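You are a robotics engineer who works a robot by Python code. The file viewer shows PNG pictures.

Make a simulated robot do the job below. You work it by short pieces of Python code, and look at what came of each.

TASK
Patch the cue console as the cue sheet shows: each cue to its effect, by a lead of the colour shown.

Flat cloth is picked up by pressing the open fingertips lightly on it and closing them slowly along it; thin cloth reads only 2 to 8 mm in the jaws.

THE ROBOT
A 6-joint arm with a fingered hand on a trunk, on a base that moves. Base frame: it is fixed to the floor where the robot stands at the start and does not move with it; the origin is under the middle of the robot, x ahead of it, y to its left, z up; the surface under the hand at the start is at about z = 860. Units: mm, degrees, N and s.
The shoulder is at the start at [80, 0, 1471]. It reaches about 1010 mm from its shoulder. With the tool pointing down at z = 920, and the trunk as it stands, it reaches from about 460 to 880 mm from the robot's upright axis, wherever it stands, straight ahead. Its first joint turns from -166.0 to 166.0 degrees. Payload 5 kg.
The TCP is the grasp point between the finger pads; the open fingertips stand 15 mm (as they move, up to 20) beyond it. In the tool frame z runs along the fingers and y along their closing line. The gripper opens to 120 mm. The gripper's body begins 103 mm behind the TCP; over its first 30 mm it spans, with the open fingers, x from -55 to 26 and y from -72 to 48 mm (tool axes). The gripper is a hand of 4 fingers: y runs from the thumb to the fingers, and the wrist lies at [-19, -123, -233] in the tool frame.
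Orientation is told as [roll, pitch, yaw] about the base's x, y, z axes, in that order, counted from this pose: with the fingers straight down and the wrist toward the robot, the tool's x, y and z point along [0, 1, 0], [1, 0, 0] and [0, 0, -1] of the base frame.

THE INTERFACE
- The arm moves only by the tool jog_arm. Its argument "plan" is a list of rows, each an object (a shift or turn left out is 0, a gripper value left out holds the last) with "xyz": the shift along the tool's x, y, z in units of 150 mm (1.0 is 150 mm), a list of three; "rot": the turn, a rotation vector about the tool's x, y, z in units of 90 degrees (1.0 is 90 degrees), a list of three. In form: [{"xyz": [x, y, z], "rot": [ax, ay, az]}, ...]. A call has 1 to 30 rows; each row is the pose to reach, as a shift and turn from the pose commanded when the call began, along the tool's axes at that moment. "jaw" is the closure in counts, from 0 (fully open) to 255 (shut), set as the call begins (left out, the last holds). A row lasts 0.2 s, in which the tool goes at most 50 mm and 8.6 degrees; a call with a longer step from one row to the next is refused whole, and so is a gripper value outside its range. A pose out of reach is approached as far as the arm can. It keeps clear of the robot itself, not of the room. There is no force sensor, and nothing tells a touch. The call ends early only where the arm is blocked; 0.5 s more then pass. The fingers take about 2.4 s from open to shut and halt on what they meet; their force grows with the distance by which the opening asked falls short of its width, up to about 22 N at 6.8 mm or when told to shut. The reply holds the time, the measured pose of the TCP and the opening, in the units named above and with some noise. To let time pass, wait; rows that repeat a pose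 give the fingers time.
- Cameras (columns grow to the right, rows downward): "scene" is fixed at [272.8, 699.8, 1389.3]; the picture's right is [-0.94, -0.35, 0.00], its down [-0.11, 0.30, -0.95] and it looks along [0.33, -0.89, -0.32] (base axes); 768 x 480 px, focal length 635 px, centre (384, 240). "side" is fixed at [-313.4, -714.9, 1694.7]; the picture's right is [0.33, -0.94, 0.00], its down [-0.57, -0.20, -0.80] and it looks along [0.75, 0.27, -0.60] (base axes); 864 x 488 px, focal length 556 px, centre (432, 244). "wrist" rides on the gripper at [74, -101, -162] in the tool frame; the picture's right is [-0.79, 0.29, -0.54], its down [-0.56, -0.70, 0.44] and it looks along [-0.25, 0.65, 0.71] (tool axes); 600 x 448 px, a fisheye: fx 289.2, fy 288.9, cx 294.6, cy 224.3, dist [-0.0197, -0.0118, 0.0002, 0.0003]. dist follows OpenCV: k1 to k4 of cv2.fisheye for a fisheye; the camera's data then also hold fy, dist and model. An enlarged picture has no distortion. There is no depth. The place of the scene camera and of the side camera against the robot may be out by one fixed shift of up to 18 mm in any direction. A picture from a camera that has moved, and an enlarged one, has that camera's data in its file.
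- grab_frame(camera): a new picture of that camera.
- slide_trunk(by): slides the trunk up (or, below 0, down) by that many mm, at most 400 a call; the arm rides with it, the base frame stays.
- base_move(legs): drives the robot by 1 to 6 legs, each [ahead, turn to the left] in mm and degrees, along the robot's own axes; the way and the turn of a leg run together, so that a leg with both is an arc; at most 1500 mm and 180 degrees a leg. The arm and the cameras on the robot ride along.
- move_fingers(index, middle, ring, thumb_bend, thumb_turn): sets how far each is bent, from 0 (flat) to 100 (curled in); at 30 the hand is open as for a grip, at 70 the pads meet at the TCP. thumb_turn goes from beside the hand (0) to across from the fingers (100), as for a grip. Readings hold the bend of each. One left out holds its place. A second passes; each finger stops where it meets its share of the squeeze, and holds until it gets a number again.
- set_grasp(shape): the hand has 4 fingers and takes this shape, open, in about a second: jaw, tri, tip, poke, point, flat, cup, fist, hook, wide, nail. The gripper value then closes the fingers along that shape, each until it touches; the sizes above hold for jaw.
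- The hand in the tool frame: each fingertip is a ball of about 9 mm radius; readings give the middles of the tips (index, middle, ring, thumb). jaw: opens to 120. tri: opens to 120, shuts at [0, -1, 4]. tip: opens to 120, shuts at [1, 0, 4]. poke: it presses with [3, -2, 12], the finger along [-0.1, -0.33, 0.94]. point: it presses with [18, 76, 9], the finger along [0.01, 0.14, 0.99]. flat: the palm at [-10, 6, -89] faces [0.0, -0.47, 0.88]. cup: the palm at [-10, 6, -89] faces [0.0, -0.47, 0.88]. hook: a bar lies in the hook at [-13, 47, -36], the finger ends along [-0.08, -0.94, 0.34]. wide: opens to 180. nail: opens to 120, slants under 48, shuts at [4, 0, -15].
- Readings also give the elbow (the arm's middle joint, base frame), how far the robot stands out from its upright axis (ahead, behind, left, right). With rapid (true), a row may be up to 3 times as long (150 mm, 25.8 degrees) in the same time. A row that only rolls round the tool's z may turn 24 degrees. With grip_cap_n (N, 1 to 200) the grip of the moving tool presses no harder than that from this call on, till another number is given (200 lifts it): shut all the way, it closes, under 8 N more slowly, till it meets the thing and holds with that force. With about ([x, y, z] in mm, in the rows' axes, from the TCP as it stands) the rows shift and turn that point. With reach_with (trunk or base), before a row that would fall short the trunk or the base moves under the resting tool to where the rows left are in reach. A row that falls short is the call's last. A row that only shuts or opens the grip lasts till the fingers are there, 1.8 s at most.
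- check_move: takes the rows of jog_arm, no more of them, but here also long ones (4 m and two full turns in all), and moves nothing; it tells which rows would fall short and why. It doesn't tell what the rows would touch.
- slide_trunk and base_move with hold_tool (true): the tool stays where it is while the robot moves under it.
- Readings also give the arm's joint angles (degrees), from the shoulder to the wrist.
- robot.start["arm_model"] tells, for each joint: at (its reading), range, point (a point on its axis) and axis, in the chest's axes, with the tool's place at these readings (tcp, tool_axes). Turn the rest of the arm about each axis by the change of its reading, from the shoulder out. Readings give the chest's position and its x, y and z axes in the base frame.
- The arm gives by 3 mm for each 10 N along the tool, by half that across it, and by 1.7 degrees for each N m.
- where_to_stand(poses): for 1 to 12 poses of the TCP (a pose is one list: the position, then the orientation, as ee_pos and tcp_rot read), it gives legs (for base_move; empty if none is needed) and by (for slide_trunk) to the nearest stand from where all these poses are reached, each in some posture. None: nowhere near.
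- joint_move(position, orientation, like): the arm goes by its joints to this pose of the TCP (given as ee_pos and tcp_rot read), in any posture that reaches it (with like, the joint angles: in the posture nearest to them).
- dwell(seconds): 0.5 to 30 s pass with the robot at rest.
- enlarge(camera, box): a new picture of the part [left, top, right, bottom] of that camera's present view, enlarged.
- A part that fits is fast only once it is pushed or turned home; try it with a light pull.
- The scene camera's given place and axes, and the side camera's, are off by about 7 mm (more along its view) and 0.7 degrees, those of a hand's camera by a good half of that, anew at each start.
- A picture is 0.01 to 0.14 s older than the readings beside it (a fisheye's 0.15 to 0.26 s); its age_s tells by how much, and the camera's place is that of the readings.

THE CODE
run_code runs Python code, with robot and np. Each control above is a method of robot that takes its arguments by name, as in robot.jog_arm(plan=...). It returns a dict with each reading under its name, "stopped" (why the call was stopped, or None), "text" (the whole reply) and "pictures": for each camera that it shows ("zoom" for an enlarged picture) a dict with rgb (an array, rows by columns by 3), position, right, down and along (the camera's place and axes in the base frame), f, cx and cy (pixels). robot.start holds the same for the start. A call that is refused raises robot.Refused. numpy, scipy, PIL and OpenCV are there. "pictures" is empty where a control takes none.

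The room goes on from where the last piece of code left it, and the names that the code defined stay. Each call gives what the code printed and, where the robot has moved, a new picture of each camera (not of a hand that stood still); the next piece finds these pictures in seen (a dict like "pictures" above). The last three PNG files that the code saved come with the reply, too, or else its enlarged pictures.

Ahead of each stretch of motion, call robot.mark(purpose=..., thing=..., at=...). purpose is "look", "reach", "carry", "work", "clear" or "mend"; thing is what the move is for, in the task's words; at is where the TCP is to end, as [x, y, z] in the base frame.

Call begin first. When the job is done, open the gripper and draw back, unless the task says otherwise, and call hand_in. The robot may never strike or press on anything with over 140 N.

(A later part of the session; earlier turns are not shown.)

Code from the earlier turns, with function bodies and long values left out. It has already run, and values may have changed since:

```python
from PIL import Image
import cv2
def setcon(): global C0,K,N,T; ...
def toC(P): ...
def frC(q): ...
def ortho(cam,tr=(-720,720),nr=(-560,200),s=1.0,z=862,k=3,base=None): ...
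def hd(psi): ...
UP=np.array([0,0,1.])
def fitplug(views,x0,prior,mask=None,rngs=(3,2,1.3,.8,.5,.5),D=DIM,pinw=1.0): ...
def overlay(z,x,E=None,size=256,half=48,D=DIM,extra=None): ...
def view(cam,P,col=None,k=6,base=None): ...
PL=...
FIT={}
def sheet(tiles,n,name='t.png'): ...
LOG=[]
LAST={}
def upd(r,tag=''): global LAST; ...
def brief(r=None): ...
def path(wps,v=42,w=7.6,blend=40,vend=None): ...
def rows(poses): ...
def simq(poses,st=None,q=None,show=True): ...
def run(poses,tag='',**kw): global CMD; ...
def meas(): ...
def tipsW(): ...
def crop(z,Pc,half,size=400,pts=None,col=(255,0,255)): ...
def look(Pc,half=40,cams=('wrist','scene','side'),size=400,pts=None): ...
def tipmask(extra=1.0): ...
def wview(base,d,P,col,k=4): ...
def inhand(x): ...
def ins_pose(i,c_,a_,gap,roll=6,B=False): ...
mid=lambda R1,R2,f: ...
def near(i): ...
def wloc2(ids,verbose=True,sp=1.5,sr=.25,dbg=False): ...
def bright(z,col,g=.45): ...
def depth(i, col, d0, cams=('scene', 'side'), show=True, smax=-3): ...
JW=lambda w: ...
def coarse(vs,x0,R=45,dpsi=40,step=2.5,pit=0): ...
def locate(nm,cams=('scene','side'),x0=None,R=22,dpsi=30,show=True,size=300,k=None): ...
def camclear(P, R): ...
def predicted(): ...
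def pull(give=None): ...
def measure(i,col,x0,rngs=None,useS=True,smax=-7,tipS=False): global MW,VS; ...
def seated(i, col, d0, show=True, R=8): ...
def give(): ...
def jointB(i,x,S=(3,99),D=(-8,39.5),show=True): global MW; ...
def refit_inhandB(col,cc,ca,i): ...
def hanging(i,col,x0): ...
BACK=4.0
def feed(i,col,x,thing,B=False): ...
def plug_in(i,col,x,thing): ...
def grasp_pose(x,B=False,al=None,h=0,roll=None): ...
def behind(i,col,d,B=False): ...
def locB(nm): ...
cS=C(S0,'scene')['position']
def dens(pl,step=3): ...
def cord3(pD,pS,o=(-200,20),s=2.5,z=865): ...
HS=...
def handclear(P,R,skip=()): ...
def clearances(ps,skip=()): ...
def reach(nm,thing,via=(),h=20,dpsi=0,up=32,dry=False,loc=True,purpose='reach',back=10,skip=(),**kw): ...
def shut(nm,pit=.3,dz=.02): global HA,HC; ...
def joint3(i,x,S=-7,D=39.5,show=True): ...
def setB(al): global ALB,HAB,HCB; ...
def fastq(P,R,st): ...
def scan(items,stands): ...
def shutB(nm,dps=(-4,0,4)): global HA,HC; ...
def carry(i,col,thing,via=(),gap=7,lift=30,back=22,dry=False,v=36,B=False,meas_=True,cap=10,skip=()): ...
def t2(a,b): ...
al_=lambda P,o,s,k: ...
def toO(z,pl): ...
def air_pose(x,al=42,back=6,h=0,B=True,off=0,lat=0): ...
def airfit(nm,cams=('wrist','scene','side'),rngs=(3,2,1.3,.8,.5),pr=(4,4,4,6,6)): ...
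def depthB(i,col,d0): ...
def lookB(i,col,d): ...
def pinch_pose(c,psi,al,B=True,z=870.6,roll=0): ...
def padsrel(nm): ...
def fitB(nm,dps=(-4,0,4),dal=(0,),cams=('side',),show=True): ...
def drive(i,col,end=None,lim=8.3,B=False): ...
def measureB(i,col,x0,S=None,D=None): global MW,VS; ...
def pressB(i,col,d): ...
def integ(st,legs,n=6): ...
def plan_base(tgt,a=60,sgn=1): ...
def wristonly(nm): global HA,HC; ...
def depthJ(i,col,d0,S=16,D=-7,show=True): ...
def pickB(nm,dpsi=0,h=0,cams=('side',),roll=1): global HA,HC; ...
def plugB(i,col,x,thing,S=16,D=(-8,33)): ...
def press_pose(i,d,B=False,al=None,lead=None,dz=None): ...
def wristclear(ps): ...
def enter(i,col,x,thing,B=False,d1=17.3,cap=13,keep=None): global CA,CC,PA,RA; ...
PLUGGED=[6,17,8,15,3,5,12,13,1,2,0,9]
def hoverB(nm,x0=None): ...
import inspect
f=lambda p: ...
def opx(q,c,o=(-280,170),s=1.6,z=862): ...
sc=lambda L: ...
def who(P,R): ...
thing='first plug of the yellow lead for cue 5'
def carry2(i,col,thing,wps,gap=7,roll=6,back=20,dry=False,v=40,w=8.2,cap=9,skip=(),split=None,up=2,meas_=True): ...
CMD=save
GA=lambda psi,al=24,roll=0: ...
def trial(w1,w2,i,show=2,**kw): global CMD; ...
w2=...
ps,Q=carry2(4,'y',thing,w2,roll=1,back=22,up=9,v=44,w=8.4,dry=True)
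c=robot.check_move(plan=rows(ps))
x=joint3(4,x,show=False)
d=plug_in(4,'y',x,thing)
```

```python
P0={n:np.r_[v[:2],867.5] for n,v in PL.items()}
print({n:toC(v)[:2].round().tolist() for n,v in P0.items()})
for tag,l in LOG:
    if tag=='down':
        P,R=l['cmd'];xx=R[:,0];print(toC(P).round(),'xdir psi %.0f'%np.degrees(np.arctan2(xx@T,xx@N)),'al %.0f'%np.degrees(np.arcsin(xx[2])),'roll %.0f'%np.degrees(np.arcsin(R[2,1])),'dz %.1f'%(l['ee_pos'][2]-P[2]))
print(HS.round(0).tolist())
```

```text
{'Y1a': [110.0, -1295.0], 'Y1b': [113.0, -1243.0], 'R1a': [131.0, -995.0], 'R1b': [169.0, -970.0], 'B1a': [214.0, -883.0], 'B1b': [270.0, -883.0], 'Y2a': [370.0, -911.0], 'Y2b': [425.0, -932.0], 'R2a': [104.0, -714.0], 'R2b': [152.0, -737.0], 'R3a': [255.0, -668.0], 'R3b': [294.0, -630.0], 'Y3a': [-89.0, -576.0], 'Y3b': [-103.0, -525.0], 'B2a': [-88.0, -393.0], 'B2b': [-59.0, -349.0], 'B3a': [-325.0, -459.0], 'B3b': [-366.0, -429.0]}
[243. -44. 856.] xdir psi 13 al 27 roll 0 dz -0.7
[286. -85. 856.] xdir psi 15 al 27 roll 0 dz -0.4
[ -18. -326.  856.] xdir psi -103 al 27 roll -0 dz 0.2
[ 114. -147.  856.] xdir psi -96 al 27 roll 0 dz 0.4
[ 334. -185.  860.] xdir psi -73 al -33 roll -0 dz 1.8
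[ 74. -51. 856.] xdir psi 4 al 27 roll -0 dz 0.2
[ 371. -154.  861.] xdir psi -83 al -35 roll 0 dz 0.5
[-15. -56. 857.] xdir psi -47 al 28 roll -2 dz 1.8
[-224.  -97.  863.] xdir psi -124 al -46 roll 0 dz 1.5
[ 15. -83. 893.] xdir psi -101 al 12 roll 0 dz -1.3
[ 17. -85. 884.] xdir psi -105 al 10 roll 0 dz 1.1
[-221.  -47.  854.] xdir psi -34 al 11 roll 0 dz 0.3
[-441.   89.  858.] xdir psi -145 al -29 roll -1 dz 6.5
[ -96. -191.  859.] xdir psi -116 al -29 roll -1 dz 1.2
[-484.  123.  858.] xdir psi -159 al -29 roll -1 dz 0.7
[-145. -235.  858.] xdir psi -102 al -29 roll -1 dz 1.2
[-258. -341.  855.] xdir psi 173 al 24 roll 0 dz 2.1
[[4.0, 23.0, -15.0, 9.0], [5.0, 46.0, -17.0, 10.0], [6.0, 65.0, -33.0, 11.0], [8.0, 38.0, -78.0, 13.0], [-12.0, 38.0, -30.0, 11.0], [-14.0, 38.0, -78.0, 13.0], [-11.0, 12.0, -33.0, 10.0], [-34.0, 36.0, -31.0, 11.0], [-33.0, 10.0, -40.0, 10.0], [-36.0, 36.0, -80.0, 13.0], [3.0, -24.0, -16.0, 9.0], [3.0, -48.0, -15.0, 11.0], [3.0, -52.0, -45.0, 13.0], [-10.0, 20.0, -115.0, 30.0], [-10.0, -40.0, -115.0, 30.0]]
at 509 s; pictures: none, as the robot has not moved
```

```python
def fingers(y=20.5):
    seg=lambda a,b,n=5:[np.array(a)*(1-s)+np.array(b)*s for s in np.linspace(0,1,n)]
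    I=seg([4,y,-14.5,9],[5,y+23,-17,9.5])+seg([5,y+23,-17,9.5],[6,y+42,-33,9.5])
    Th=seg([3,-y,-16,9],[3,-y-24,-15,10])+seg([3,-y-24,-15,10],[3,-y-28,-45,10])
    kn=[np.array([5+s,y+23,-17,9.5]) for s in(-3,3)]+[np.array([3+s,-y-24,-15,10]) for s in(-3,3)]+[np.array([-34,36,-31,9.5]),np.array([-12,38,-30,9.5])]
    return np.array(I+Th+kn)
def plugdist(p,x):
    a=hd(x[3]);d=p-x[:3];s=d@a;r=np.linalg.norm(d-s[:,None]*a,axis=1)
    f=lambda s0,s1,r0:np.hypot(np.maximum(0,np.maximum(s0-s,s-s1)),np.maximum(0,r-r0))
    return f(-15,15,7.5),np.minimum(f(15,45,3),np.minimum(f(-25,-15,3.5),f(-45,-25,1.5)))
F=fingers();B0=BACK
for nm,ot in(('B3a','B3b'),('B3b','B3a')):
    for bk in(0,4,8):
        s=''
        for dp in(-24,-18,-12,-6,0,6,12,18,24):
            BACK=bk;x=FIT[nm].copy();x[3]+=dp;P,R=grasp_pose(x,al=25);P=P+UP*1.2
            p=P+F[:,:3]@R.T;d1,d2=plugdist(p,FIT[ot]);s+='%4d:%3.0f/%3.0f/c%3.0f '%(dp,(d1-F[:,3]).min(),(d2-F[:,3]).min(),min(camclear(P+UP*h,R)[0] for h in(0,25)))
        print(nm,bk,s)
BACK=B0
```

```text
B3a 0  -24: -5/-10/c 26  -18: -7/ -7/c 13  -12: -8/ -3/c  3   -6: -8/  1/c  0    0: -8/  4/c  0    6: -8/  1/c  0   12: -7/ -2/c  0   18: -6/ -2/c  0   24: -5/ -1/c  0 
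B3a 4  -24: -7/ -9/c 29  -18: -8/ -7/c 17  -12: -8/ -4/c  5   -6: -8/  0/c  0    0: -8/  1/c  0    6: -7/ -2/c  0   12: -6/ -2/c  0   18: -5/ -1/c  0   24: -2/  0/c  0 
B3a 8  -24: -8/ -9/c 33  -18: -9/ -8/c 21  -12: -9/ -5/c  8   -6: -9/ -0/c  0    0: -8/ -2/c  0    6: -7/ -3/c  0   12: -5/ -2/c  0   18: -3/ -0/c  0   24:  1/  2/c  0 
B3b 0  -24: -6/ -2/c 68  -18: -8/ -3/c 59  -12: -8/ -4/c 51   -6: -9/ -1/c 44    0:-10/  2/c 39    6:-10/  0/c 35   12:-10/ -2/c 32   18: -9/ -3/c 31   24: -7/ -3/c 31 
B3b 4  -24: -3/ -1/c 71  -18: -6/ -2/c 61  -12: -8/ -3/c 53   -6: -9/ -4/c 46    0:-10/ -1/c 40    6:-10/  3/c 36   12:-10/ -0/c 33   18:-10/ -2/c 31   24: -9/ -3/c 31 
B3b 8  -24:  1/  1/c 74  -18: -4/ -1/c 64  -12: -7/ -3/c 55   -6: -8/ -4/c 48    0:-10/ -4/c 42    6:-10/ -1/c 37   12:-10/  3/c 34   18:-10/ -1/c 31   24:-10/ -3/c 31
at 509 s; pictures: none, as the robot has not moved
```

```python
tl=locate('B3a',cams=('side',),R=6,dpsi=8,show=False)+locate('B3b',cams=('side',),R=6,dpsi=8,show=False)
def hover_pose(nm,dp,bk,behind,h=20,al=25):
    global BACK
    b0=BACK;BACK=bk+behind;x=FIT[nm].copy();x[3]+=dp;o=grasp_pose(x,al=al,h=h);BACK=b0
    return o
P,R=CMD;Ph,Rh=hover_pose('B3b',-15,6,0);Ph=Ph-18*hd(FIT['B3b'][3])
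wp=[(P+UP*30-N*22,R),(frC([35,-175,975]),mid(R,Rh,.15)),(frC([420,-160,975]),mid(R,Rh,.7)),(Ph+UP*28-25*hd(-10),Rh),(Ph,Rh)]
ps=[(P,R)]+path(wp,v=46,blend=45);Q,e=simq(ps+[hover_pose('B3b',-15,6,0,0)]);clearances(ps[2:],(4,));print(len(ps),wristclear(ps),Q[-1].round())
a=ortho('side',tr=(60,860),nr=(-560,200),s=1.2,k=6);b=ortho('scene',tr=(60,860),nr=(-560,200),s=1.2,k=6)
Image.fromarray(np.hstack([a,b])).save('o.png')
```

```text
B3a ('side',) [459.13  73.87 867.5 ] psi -22.5 score 1.43 n [67] moved 0.2
B3b ('side',) [506.76  93.85 867.5 ] psi -22.6 score 1.43 n [67] moved 0.5
rows 22 maxerr 7.8 qmin [ -21.    5.   24.  -51. -115.   25.] qmax [ 44.  54. 128.   9. -35. 124.] maxstep 16 elbow [ 141. -585.  971.]
hand-console 63 (row 0) hand-plugs 42 (row 0) cam 66 / 94
21 145 [ 41.  54.   0.  24.   9. -35.  25.]
at 509 s; pictures: o.png
```

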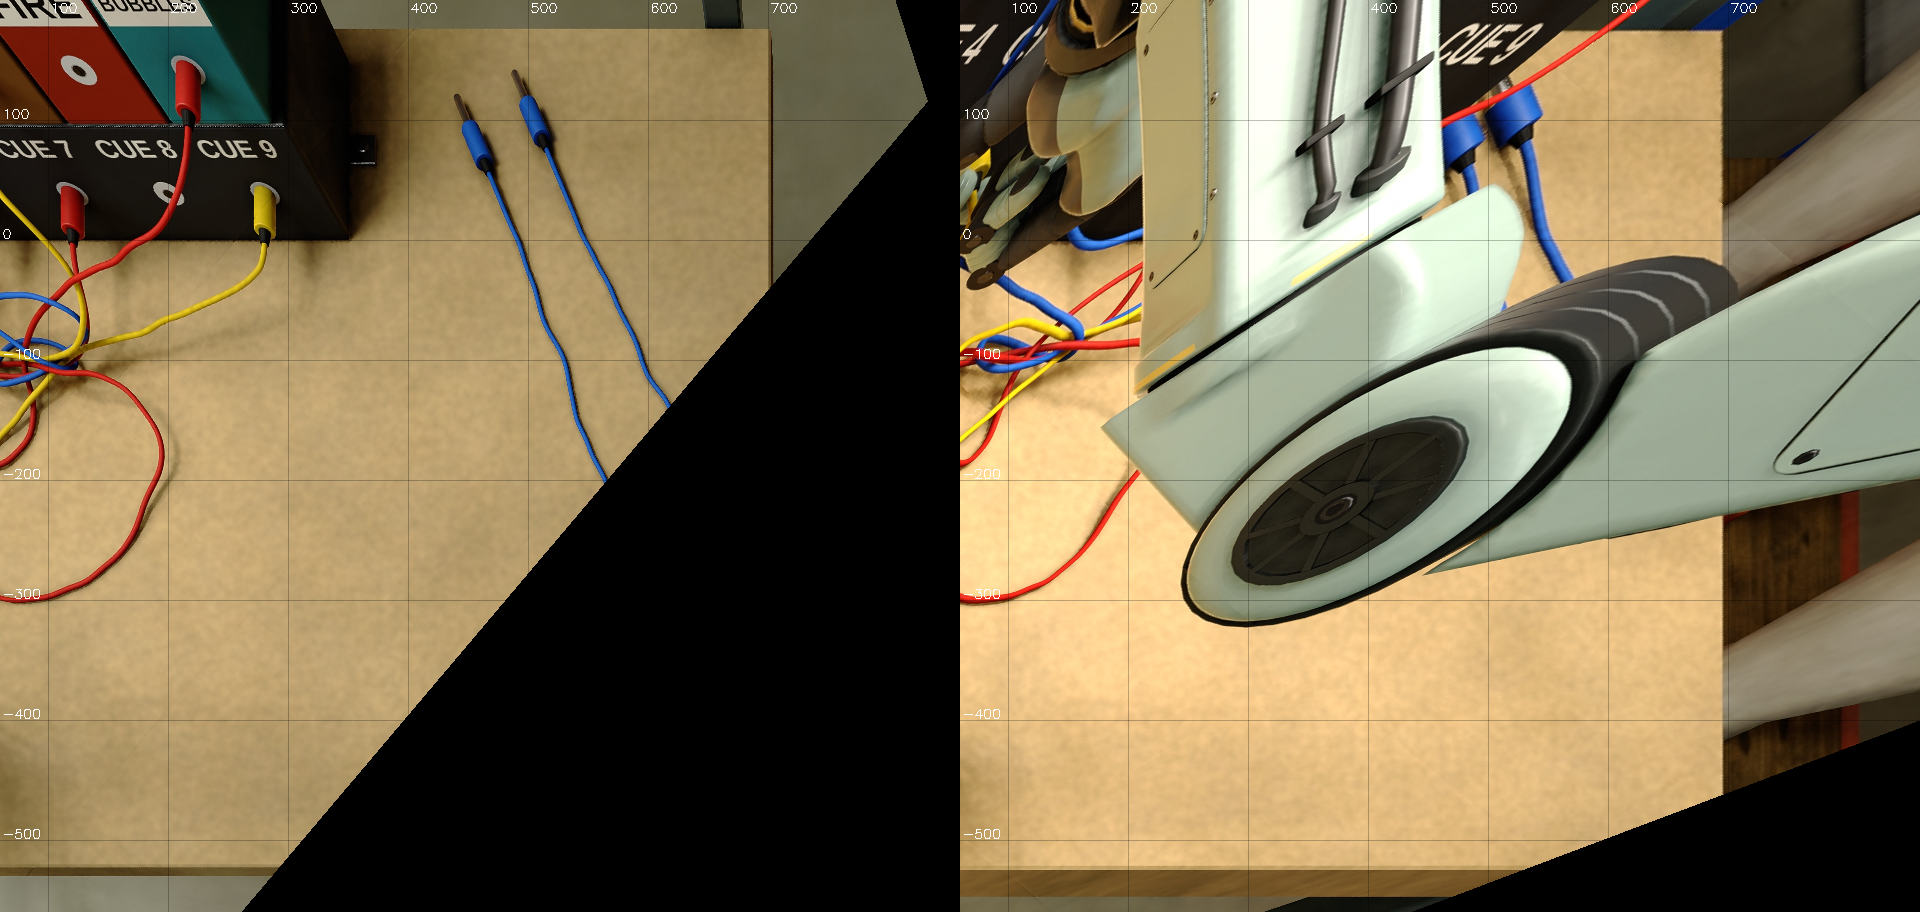

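```python
P,R=CMD;Ph,Rh=hover_pose('B3b',-15,6,0,al=26);Ph=Ph-18*hd(FIT['B3b'][3])
wp=[(P+UP*30-N*22,R),(frC([40,-170,970]),GA(0,35,4)),(frC([420,-160,965]),GA(-25,30,2)),(Ph+UP*28-25*hd(-10),Rh),(Ph,Rh)]
ps=[(P,R)]+path(wp,v=46,blend=45);Q,e=simq(ps+[hover_pose('B3b',-15,6,0,0,al=26)]);clearances(ps[2:],(4,));print(len(ps),wristclear(ps),Q[-1].round())
assert e<1
thing='first plug of the blue lead for cue 8'
robot.mark(purpose='reach',thing=thing,at=FIT['B3b'][:3].round().tolist())
r=run(ps,'reach',jaw=JW(25));upd(robot.dwell(seconds=0.5))
tl=locate('B3b',('wrist',),R=6,dpsi=5,size=450,show=False)
o,t2_=depth(4,'y',29,show=False);sheet(tl+t2_,3)
```

```text
rows 22 maxerr 0.0 qmin [ -20.    1.   25.  -49. -110.   24.] qmax [ 45.  54. 129.  10. -35. 124.] maxstep 16 elbow [ 136. -610.  967.]
hand-console 63 (row 0) hand-plugs 42 (row 0) cam 68 / 98
21 145 [ 41.  54.   0.  25.  10. -35.  24.]
t=514.6 stop=None C=[514.8  75.1 873.6] w=25.7 q=[42.4, 47.7, 0.0, 39.8, 10.1, -44.3, 24.8] chest=[-22.8, -198.6, 1373.5] err(C)=[-0.6 -0.4 -1.3] rot=[ 0.26  0.3  -0.08]
   tips [[4.1, 22.5, -15.1], [-10.4, -4.0, -55.5], [-33.7, -8.0, -64.3], [2.4, -22.3, -15.9]] bend [72.0, 93.0, 95.0, 48.0, 100.0]
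B3b ('wrist',) [506.44  94.02 867.5 ] psi -22.9 score 1.25 n [69] moved 0.4
scene depth 29.6 tilt [-0.49 -1.54] n 16 30
side depth 29.9 tilt [-0.53 -1.11] n 17 38
at 515 s; pictures: scene, wrist, side, t.png
```

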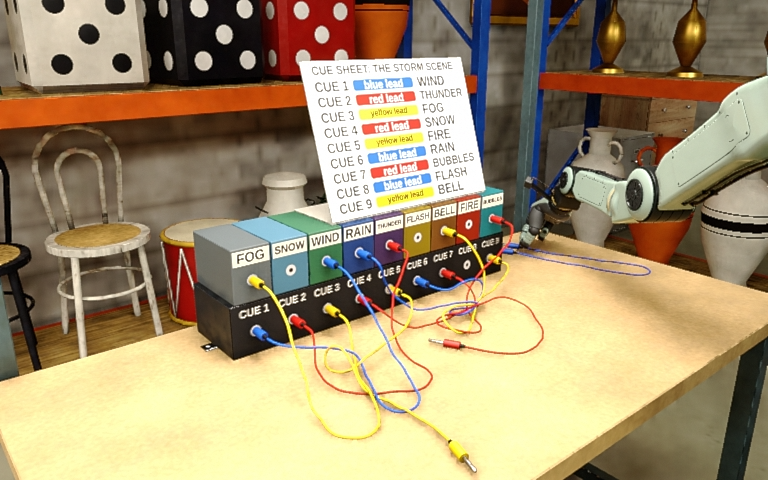

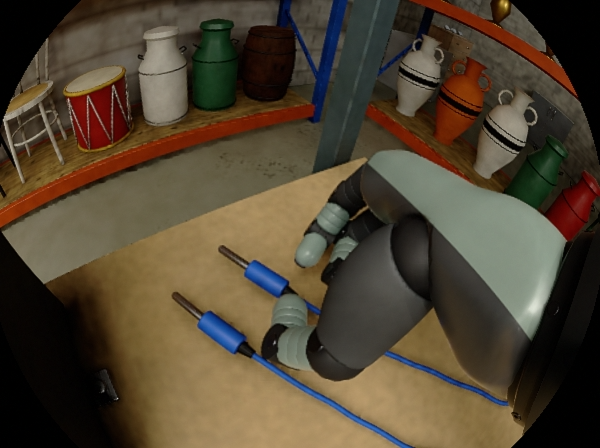

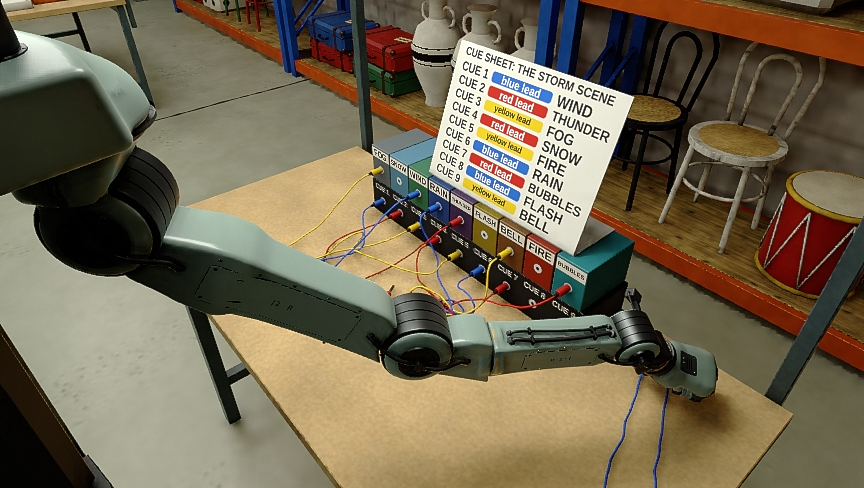

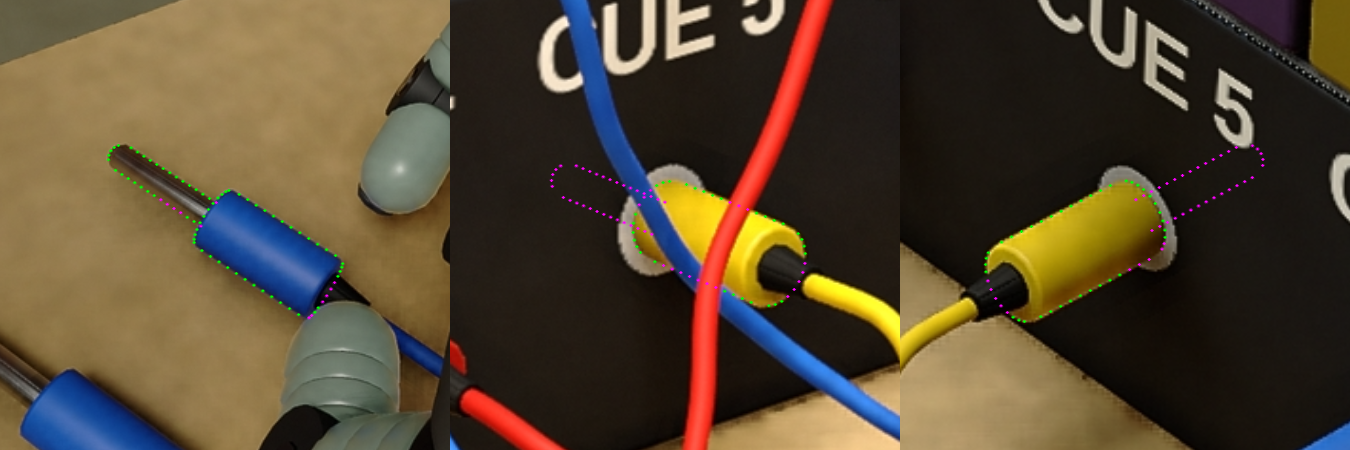

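```python
Pg,Rg=hover_pose('B3b',-15,5,0,0,al=26);a=hd(FIT['B3b'][3]);e=meas()[0]-CMD[0];e[2]=0;Pg=Pg-.6*e
ps=[(Pg-a*b+UP*h,Rg) for b,h in((18.5,15),(18,8),(15,3.5),(9,1.6),(3.5,.8),(0,.3))]
run(ps,'down');tw=tipsW();l=np.cross(a,UP)
print([np.round([(t-FIT['B3b'][:3])@a,(t-FIT['B3b'][:3])@l,t[2]],1).tolist() for t in tw[[0,3]]])
tl=look(FIT['B3b'][:3]-20*T,60,cams=('wrist',),size=450)
if max(tw[0][2],tw[3][2])<875:
    run([tuple(CMD)],'close',jaw=255,grip_cap_n=6)
    x0=FIT['B3b'].copy();x0[3]-=8
    b=robot.grab_frame(camera='wrist')['pictures']['wrist'];z=view('wrist',x0[:3]+14*hd(x0[3]),'b',k=4,base=b)
    xc=coarse([z],x0,7,14,1.5)[0];x,E=fitplug([z],xc,[5,5,.02,6,.3],rngs=(3,2.5,2,1.3,.8,.5),mask=tipmask())
    HC,HA=inhand(x);print('in hand',HC,HA,'n',E[0][2].sum(),toC(x[:3]),x[3:]);FIT['B3b']=x
    tl+=[overlay(z,x,E[0],450,45)]
sheet(tl+look(FIT['B3b'][:3]-20*T,60,cams=('scene',),size=450),3)
```

```text
t=516.8 stop=None C=[509.2  94.6 854.1] w=25.8 q=[41.1, 55.7, 0.0, 20.1, 11.4, -32.7, 23.4] chest=[-23.9, -198.7, 1372.7] err(C)=[ 0.6  1.  -1.1] rot=[0.13 0.3  0.19]
   tips [[4.1, 22.5, -15.1], [-10.4, -4.0, -55.5], [-33.7, -8.0, -64.3], [3.5, -23.0, -16.3]] bend [72.0, 93.0, 95.0, 48.0, 100.0]
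[[2.3, 25.4, 869.4], [-10.4, -18.3, 870.3]]
t=517.5 stop=None C=[509.   94.5 853.9] w=15.7 q=[41.1, 55.7, 0.0, 20.3, 11.3, -32.8, 23.5] chest=[-23.9, -198.6, 1372.7] err(C)=[ 0.3  0.9 -1.3] rot=[0.09 0.3  0.28]
   tips [[5.3, 14.0, -14.6], [-10.4, -4.0, -55.5], [-33.7, -8.0, -64.3], [3.4, -19.1, -17.0]] bend [74.0, 93.0, 95.0, 48.0, 100.0]
in hand [  5.81  -2.72 -12.29] [0.88 0.19 0.43] n 62 [507.    92.63 867.5 ] [-26.65   0.09]
at 518 s; pictures: scene, wrist, side, t.png
```

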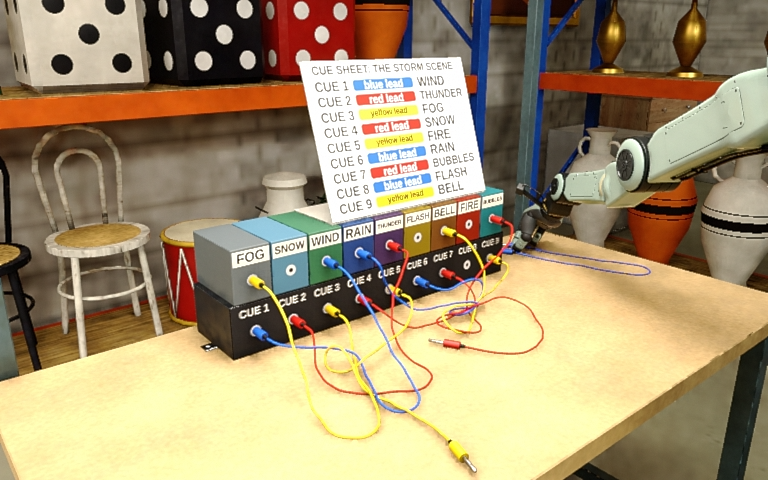

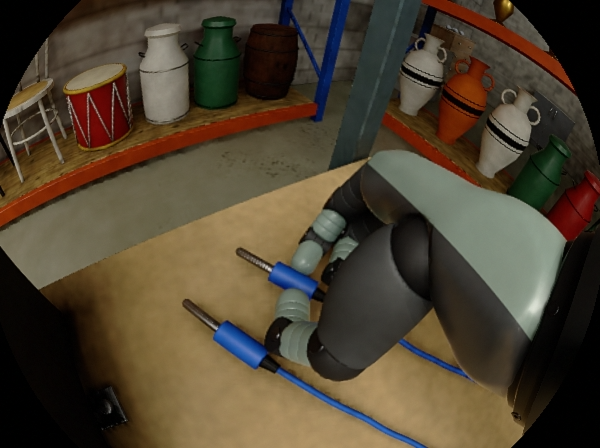

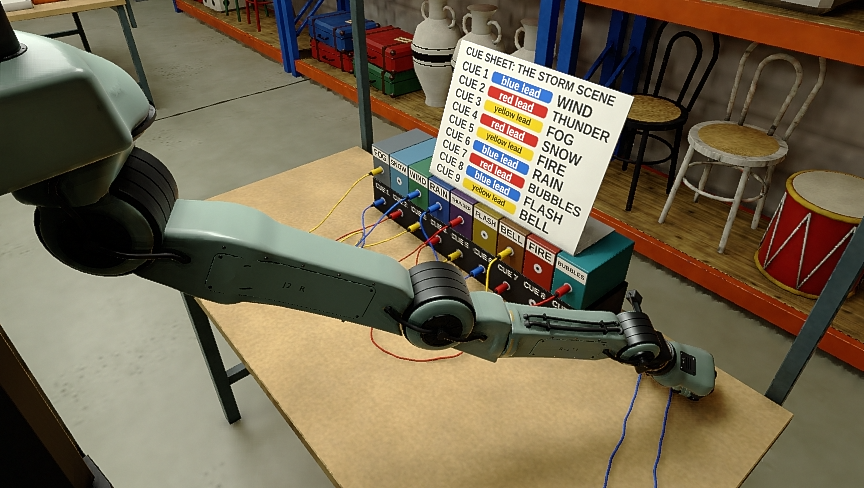

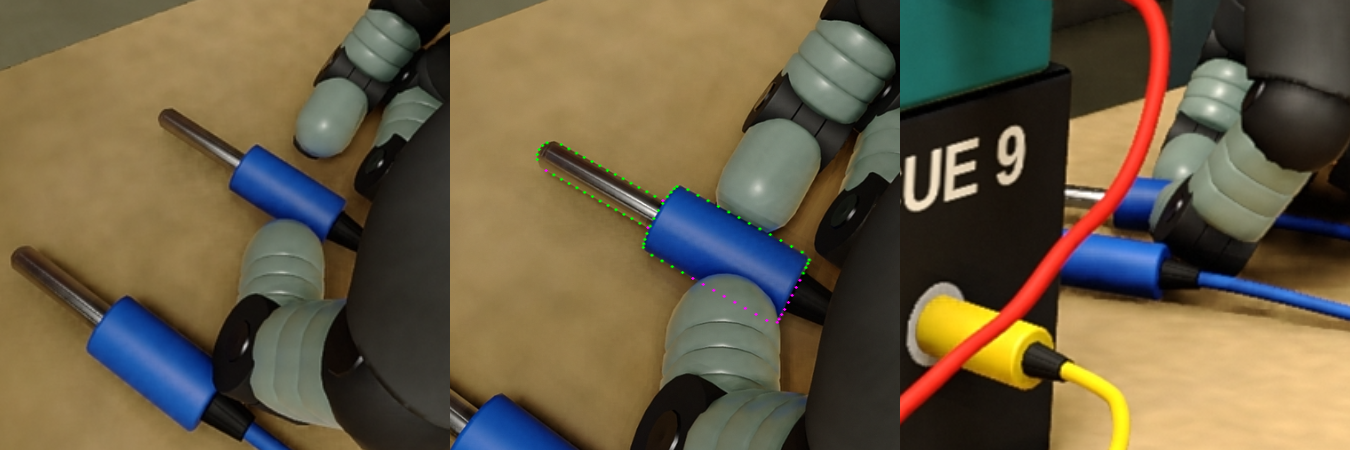

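```python
r=upd(robot.dwell(seconds=0.5));brief(r)
b=robot.grab_frame(camera='wrist')['pictures']['wrist'];x0=FIT['B3b'].copy();z=view('wrist',x0[:3]+14*hd(x0[3]),'b',k=4,base=b)
xc=coarse([z],x0,7,14,1.5)[0];x,E=fitplug([z],xc,[5,5,.02,6,.3],rngs=(3,2.5,2,1.3,.8,.5),mask=tipmask())
HC,HA=inhand(x);print('in hand',HC,HA,'n',E[0][2].sum(),toC(x[:3]),x[3:]);FIT['B3b']=x
sheet([overlay(z,x,E[0],450,45)],1)
a=ortho('side',tr=(-80,520),nr=(-330,170),s=1.6,k=6);b=ortho('scene',tr=(-80,720),nr=(-330,170),s=1.6,k=6)
Image.fromarray(np.hstack([a,b])).save('o.png')
```

```text
t=518.5 stop=None C=[509.2  94.5 854. ] w=10.1 q=[41.1, 55.7, 0.0, 20.3, 11.3, -32.7, 23.5] chest=[-23.9, -198.5, 1372.7] err(C)=[ 0.6  0.9 -1.2] rot=[0.09 0.3  0.28]
   tips [[4.5, 12.2, -14.5], [-11.2, -3.6, -64.3], [-33.6, -7.6, -73.9], [3.1, -18.8, -16.8]] bend [74.0, 98.0, 100.0, 48.0, 100.0]
in hand [  5.66  -2.7  -12.25] [0.89 0.13 0.44] n 59 [507.31  92.57 867.5 ] [-30.33  -0.03]
at 518 s; pictures: scene, wrist, side, t.png
```

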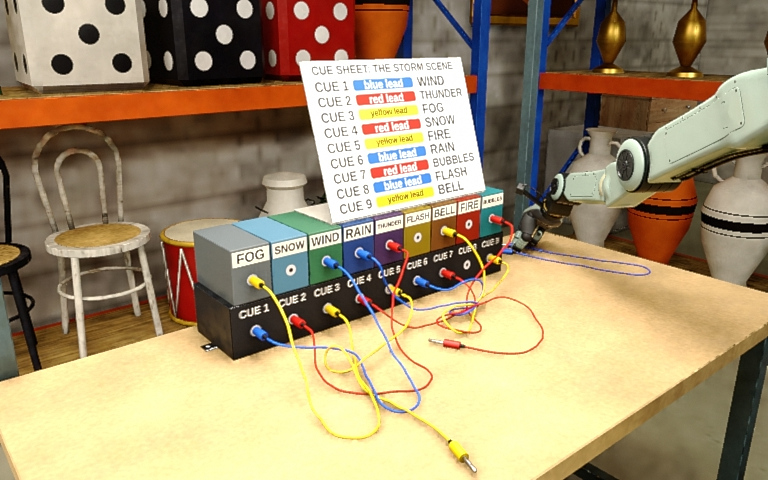

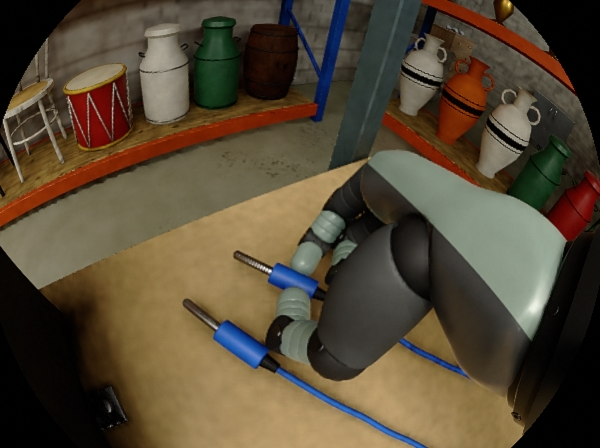

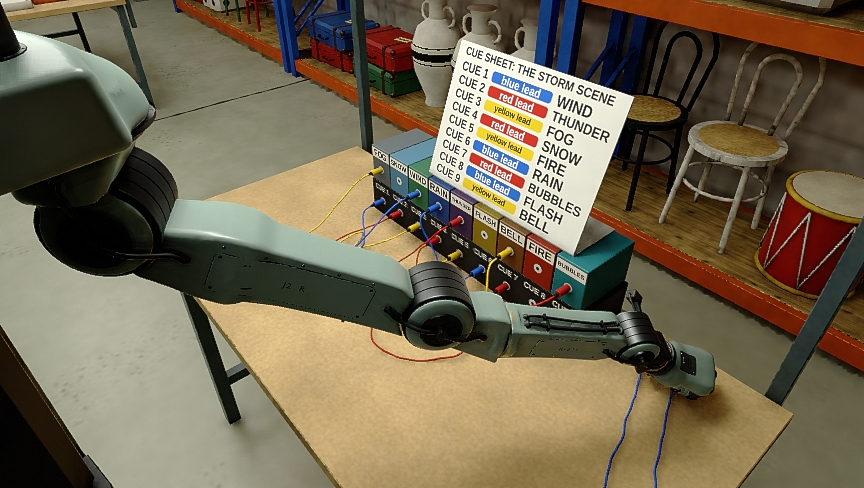

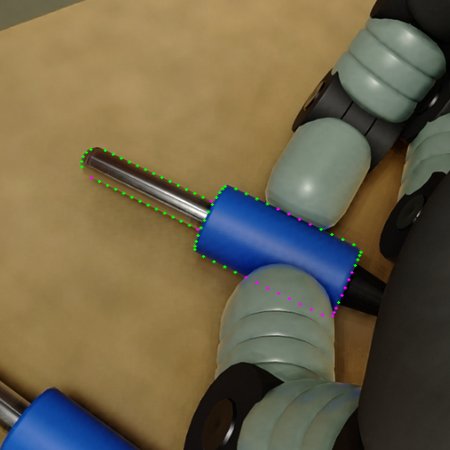

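```python
b=ortho('scene',tr=(60,1060),nr=(-400,400),s=1.2,k=6)
Image.fromarray(b).save('o2.png')
print(opx([305,-40,1000],cS,o=(60,400),s=1.2),opx([152,-40,1000],cS,o=(60,400),s=1.2))
```

```text
(np.float64(743.5947580410974), np.float64(160.139488178633)) (np.float64(496.2411530175318), np.float64(160.139488178633))
at 518 s; pictures: o2.png
```

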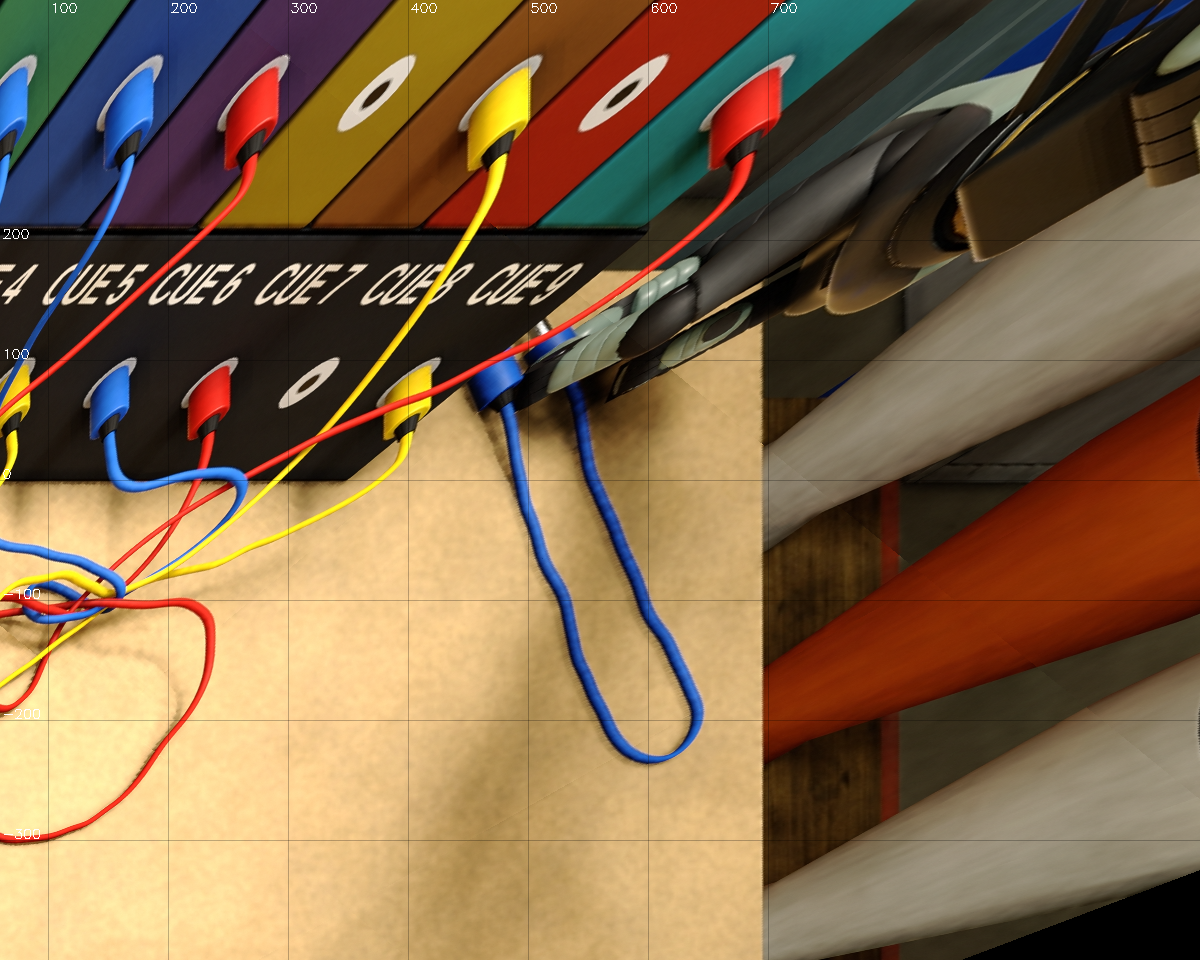

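```python
sh=lambda L:[(x,y+240) for x,y in L]
cU,_=cord3(sh([(188,125),(183,180),(168,225),(135,245),(110,265),(70,280),(40,315),(28,350)]),
 [(743,160),(730,200),(680,245),(620,292),(540,340),(460,378),(390,406),(320,438),(250,474),(185,512),(120,562)],o=(60,400),s=1.2,z=862)
```

```text
0 [ 304.  -43. 1000.    0.]
25 [298. -66. 995.   0.]
50 [284. -78. 979.   0.]
75 [263. -86. 969.   0.]
100 [240. -95. 966.   0.]
125 [221. -90. 951.   0.]
150 [198. -93. 943.   0.]
175 [ 177. -103.  944.    0.]
200 [ 156. -103.  932.    0.]
225 [ 136. -104.  916.    0.]
250 [ 118. -109.  901.    0.]
L 262.13623607341856
at 518 s; pictures: none, as the robot has not moved
```

```python
HA=np.array([.898,.04,.438]);HA/=np.linalg.norm(HA);HC=np.array([5.6,-2.7,-12.2])
P,R=CMD;Pi,Ri=ins_pose(7,HC,HA,8,roll=1)
wps=[(P+UP*28-hd(-25)*6,R),(frC([485,-50,950]),mid(R,Ri,.2)),(frC([380,-150,945]),mid(R,Ri,.65)),(frC([240,-160,912]),Ri)]
save=list(CMD);first=[(P+UP*4,R),(P+UP*11,R)];CMD=[first[-1][0],R]
ps,Q=carry2(7,'b',thing,wps,gap=8,roll=1,back=30,up=3,v=42,dry=True);CMD=save
ps=first+ps;print(len(ps),[who(*p) for p in(ps[-1],ins_pose(7,HC,HA,-17,roll=1))],wristclear(ps))
Q,e=simq(ps);assert e<1
robot.mark(purpose='carry',thing=thing,at=Pi.round().tolist())
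r=run(ps,'carry',jaw=255,grip_cap_n=9);upd(robot.dwell(seconds=0.5))
assert LAST['gripper_width']>3.5
x=measure(7,'b',predicted())
```

```text
rows 19 maxerr 0.0 qmin [  5.   4.  37. -42. -93.  26.] qmax [ 44.  50. 120.   9. -43. 104.] maxstep 16 elbow [ 141. -592.  969.]
hand-console 19 (row 16) hand-plugs 1 (row 16) cam 21 / 40
18 [[(10.1, 8, 2), (18.8, 6, 11), (42.8, 17, 3)], [(0.9, 8, 2), (12.7, 6, 11), (29.4, 15, 14)]] 159
rows 18 maxerr 0.0 qmin [  8.   4.  25. -36. -93.  24.] qmax [ 44.  54. 120.  11. -35.  92.] maxstep 16 elbow [ 141. -592.  969.]
t=522.8 stop=None C=[231.8 -53.7 890.9] w=7.1 q=[7.8, 16.8, 0.0, 96.5, -36.3, -88.2, 92.2] chest=[-23.7, -198.6, 1372.7] err(C)=[ 0.7 -1.1 -0.8] rot=[-0.05  0.16  0.1 ]
   tips [[4.3, 10.7, -13.5], [-11.3, -2.2, -69.2], [-33.3, -4.7, -76.5], [1.5, -16.1, -17.2]] bend [74.0, 100.0, 100.0, 48.0, 100.0]
wloc [6, 7, 8, 15, 16] [-0.68  0.48  0.7  -0.18  0.04  0.  ] rms 0.33
w 47 tip-socket t,n,z [-1.12 -6.52 -1.53] yaw -3.7 pitch 2.0
w 46 tip-socket t,n,z [-1.11 -6.49 -1.55] yaw -3.8 pitch 2.2
w 45 tip-socket t,n,z [-1.11 -6.51 -1.55] yaw -3.7 pitch 2.0
w+s 45+11 tip-socket t,n,z [-1.31 -6.61 -1.1 ] yaw -3.2 pitch 1.5
used tip-socket t,n,z [-1.24 -6.58 -1.25] yaw -3.3 pitch 1.7
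at 523 s; pictures: scene, wrist, side, t.png
```

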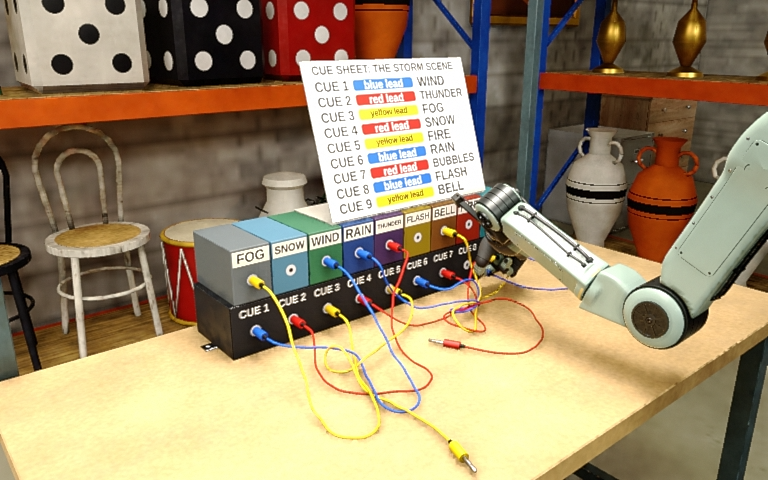

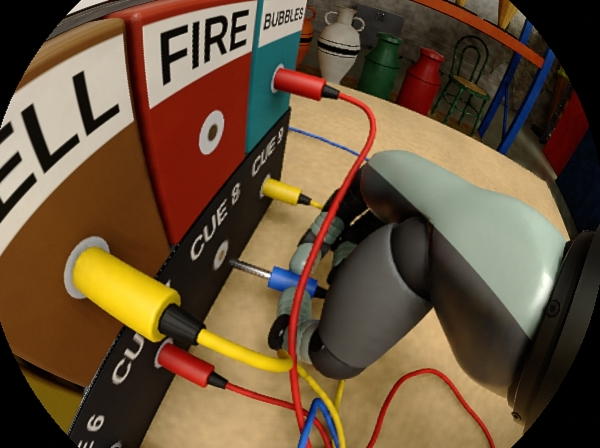

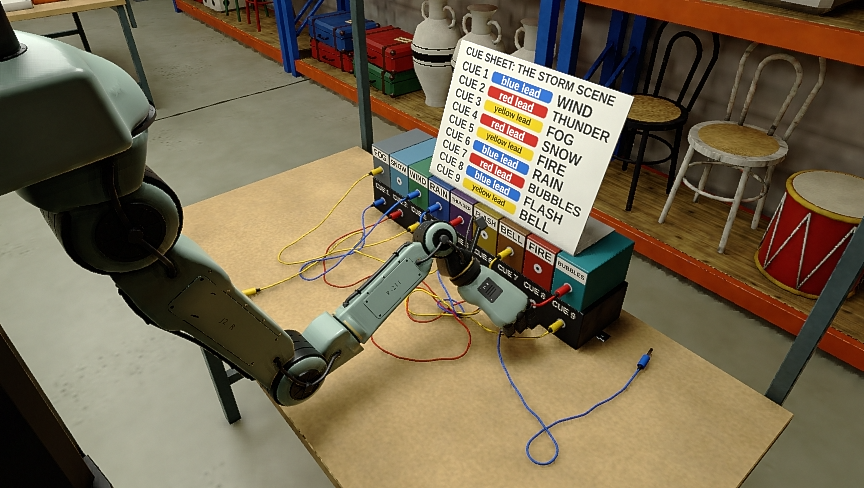

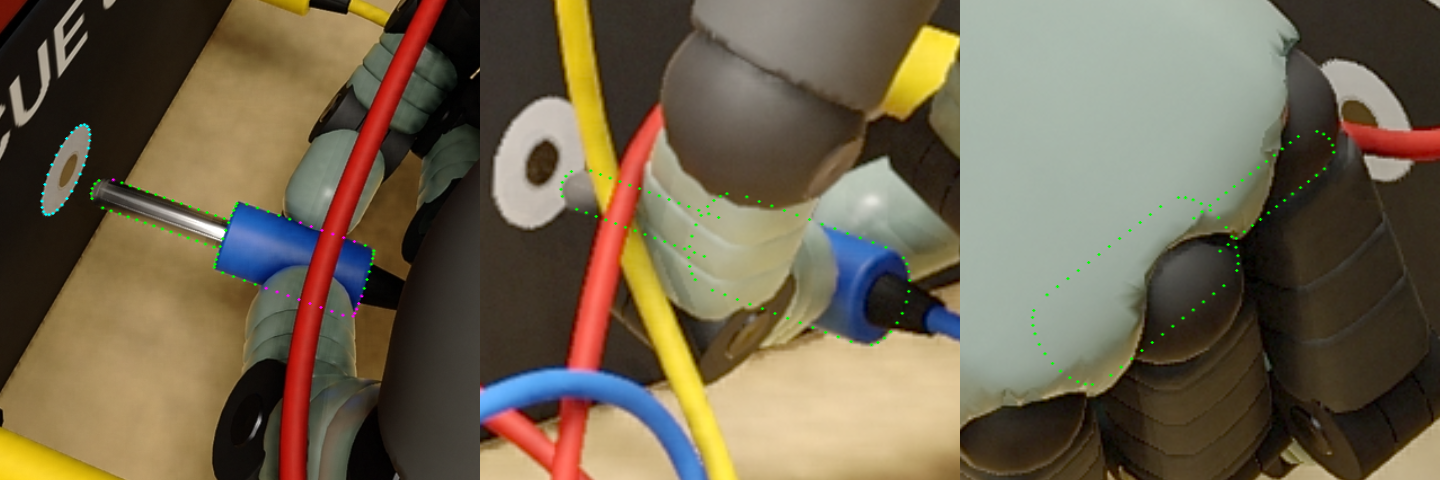

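```python
d=plug_in(7,'b',x,thing);print(d,give())
```

```text
clear at feed (np.float64(22.2), np.float64(4.4))
t=525.5 stop=None C=[228.7 -35.9 894.6] w=7.4 q=[6.9, 21.2, 0.0, 91.0, -37.8, -91.1, 94.9] chest=[-24.0, -198.6, 1372.7] err(C)=[-1.   0.   0.2] rot=[ 0.15 -0.04  0.1 ]
   tips [[4.3, 10.7, -13.5], [-10.8, -3.9, -66.5], [-32.9, -6.0, -73.5], [2.7, -17.4, -17.3]] bend [74.0, 99.0, 100.0, 48.0, 100.0]
slip -0.3 (fit -0.2) ang 1.2 n 36
t=526.8 stop=None C=[229.7 -30.7 894.6] w=6.0 q=[7.0, 22.1, 0.0, 89.8, -37.8, -90.9, 95.1] chest=[-24.1, -198.6, 1372.7] err(C)=[ 0.  -1.5  0.2] rot=[ 0.11 -0.04  0.19]
   tips [[4.3, 10.7, -13.5], [-11.1, -3.0, -69.1], [-32.3, -4.8, -76.7], [1.3, -15.6, -17.5]] bend [74.0, 100.0, 100.0, 48.0, 100.0]
slip -0.7 (fit -0.5) ang 1.1 n 36
depth about 15.1 give 1.5 ang 1.1
t=528.7 stop=None C=[230.  -51.1 888.7] w=15.4 q=[5.0, 19.4, 0.0, 91.2, -42.0, -92.8, 103.5] chest=[-23.8, -198.7, 1372.7] err(C)=[-1.1  2.   1.3] rot=[0.08 0.2  0.06]
   tips [[5.1, 16.4, -14.6], [-12.1, -4.1, -56.2], [-33.3, -8.3, -65.5], [2.2, -18.0, -17.5]] bend [73.0, 93.0, 95.0, 48.0, 100.0]
t=530.0 stop=None C=[230.  -51.  888.6] w=2.7 q=[5.0, 19.5, 0.0, 91.2, -42.0, -92.8, 103.5] chest=[-23.6, -198.7, 1372.7] err(C)=[-1.1  2.1  1.2] rot=[0.08 0.1  0.06]
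   tips [[5.8, 8.5, -14.9], [-11.7, -3.3, -60.0], [-33.0, -8.0, -69.9], [2.4, -12.7, -16.7]] bend [75.0, 95.0, 97.0, 50.0, 100.0]
t=530.9 stop=None C=[230.6 -47.3 888. ] w=3.3 q=[5.2, 20.3, 0.0, 89.7, -42.0, -92.3, 103.8] chest=[-24.1, -195.8, 1372.5] err(C)=[-1.1 -3.   1.4] rot=[-0.01  0.1   0.01]
   tips [[5.3, 10.0, -14.7], [-10.9, -4.3, -64.4], [-33.0, -6.3, -73.9], [1.2, -11.6, -18.7]] bend [75.0, 98.0, 100.0, 49.0, 100.0]
t=531.8 stop=None C=[231.3 -42.9 885.2] w=4.5 q=[5.2, 21.0, 0.0, 88.3, -42.0, -91.9, 104.3] chest=[-24.4, -195.8, 1373.7] err(C)=[-0.5 -7.4 -1.3] rot=[-0.1   0.2   0.19]
   tips [[5.3, 10.0, -14.7], [-10.9, -4.3, -64.4], [-33.0, -6.3, -73.9], [0.5, -12.0, -18.5]] bend [75.0, 98.0, 100.0, 49.0, 100.0]
t=532.7 stop=None C=[230.9 -31.8 887.2] w=4.5 q=[5.4, 22.4, 0.0, 86.5, -42.0, -91.3, 104.6] chest=[-24.1, -195.9, 1373.6] err(C)=[-0.5 -5.1 -0.9] rot=[-0.05  0.1   0.1 ]
   tips [[5.2, 10.9, -15.4], [-10.9, -4.3, -64.4], [-33.0, -6.3, -73.9], [0.5, -12.0, -18.5]] bend [75.0, 98.0, 100.0, 48.0, 100.0]
wloc [7, 15, 16] [-0.27  0.02 -0.36 -0.09  0.09  0.04] rms 0.04
depth 29.1  at the mouth t 0.53 z -0.02  yaw -1.5 pitch 0.4 n [37, 0]
pads rel socket t,n,z [[12.2, -35.6, -1.9], [-11.3, -37.9, -1.3]]
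29.5 4.971371791998888
at 533 s; pictures: scene, wrist, side, t.png
```

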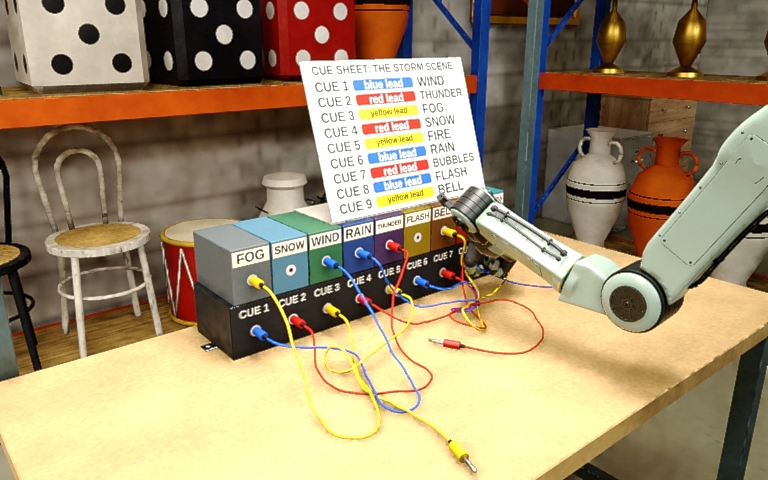

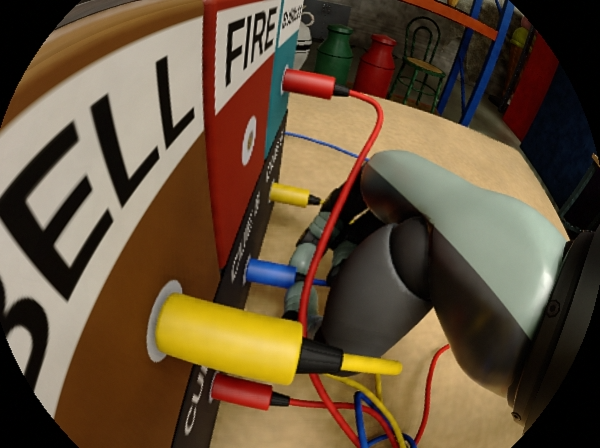

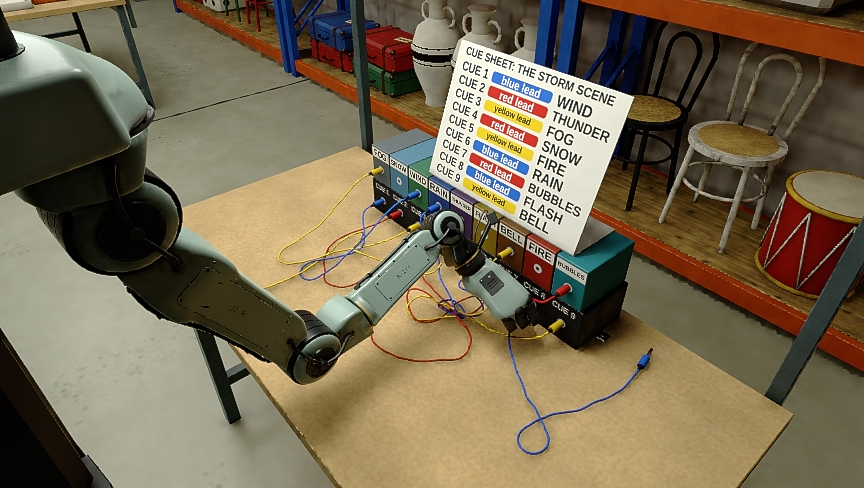

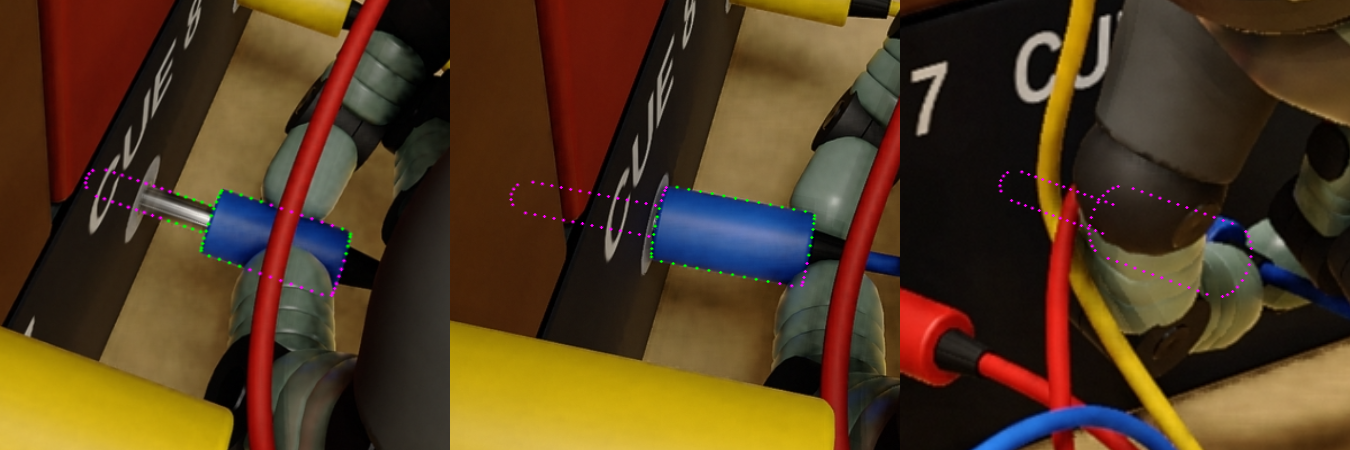

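```python
base,dW,obs=wloc2(near(7));zw=bright(wview(base,dW,K[7]-6*N,'b',6),'b',.6)
tl=[crop(zw,K[7]-6*N,16,500)]
x7=seated(7,'b',29.5,show=False,R=2)
tl+=[cv2.resize(t,(500,500)) for t in locate('B3a',cams=('side',),R=30,dpsi=30,show=False)]
sheet(tl,2)
```

```text
wloc [7, 15, 16] [-0.28  0.03 -0.36 -0.08  0.09  0.04] rms 0.04
wloc [7, 15, 16] [-0.27  0.03 -0.37 -0.08  0.09  0.04] rms 0.04
depth 29.1  at the mouth t 0.48 z 0.09  yaw -1.6 pitch 0.6 n [37, 0]
pads rel socket t,n,z [[12.2, -35.6, -1.9], [-11.3, -37.9, -1.3]]
B3a ('side',) [457.87  73.09 867.5 ] psi -11.1 score 1.41 n [66] moved 1.5
at 533 s; pictures: t.png
```

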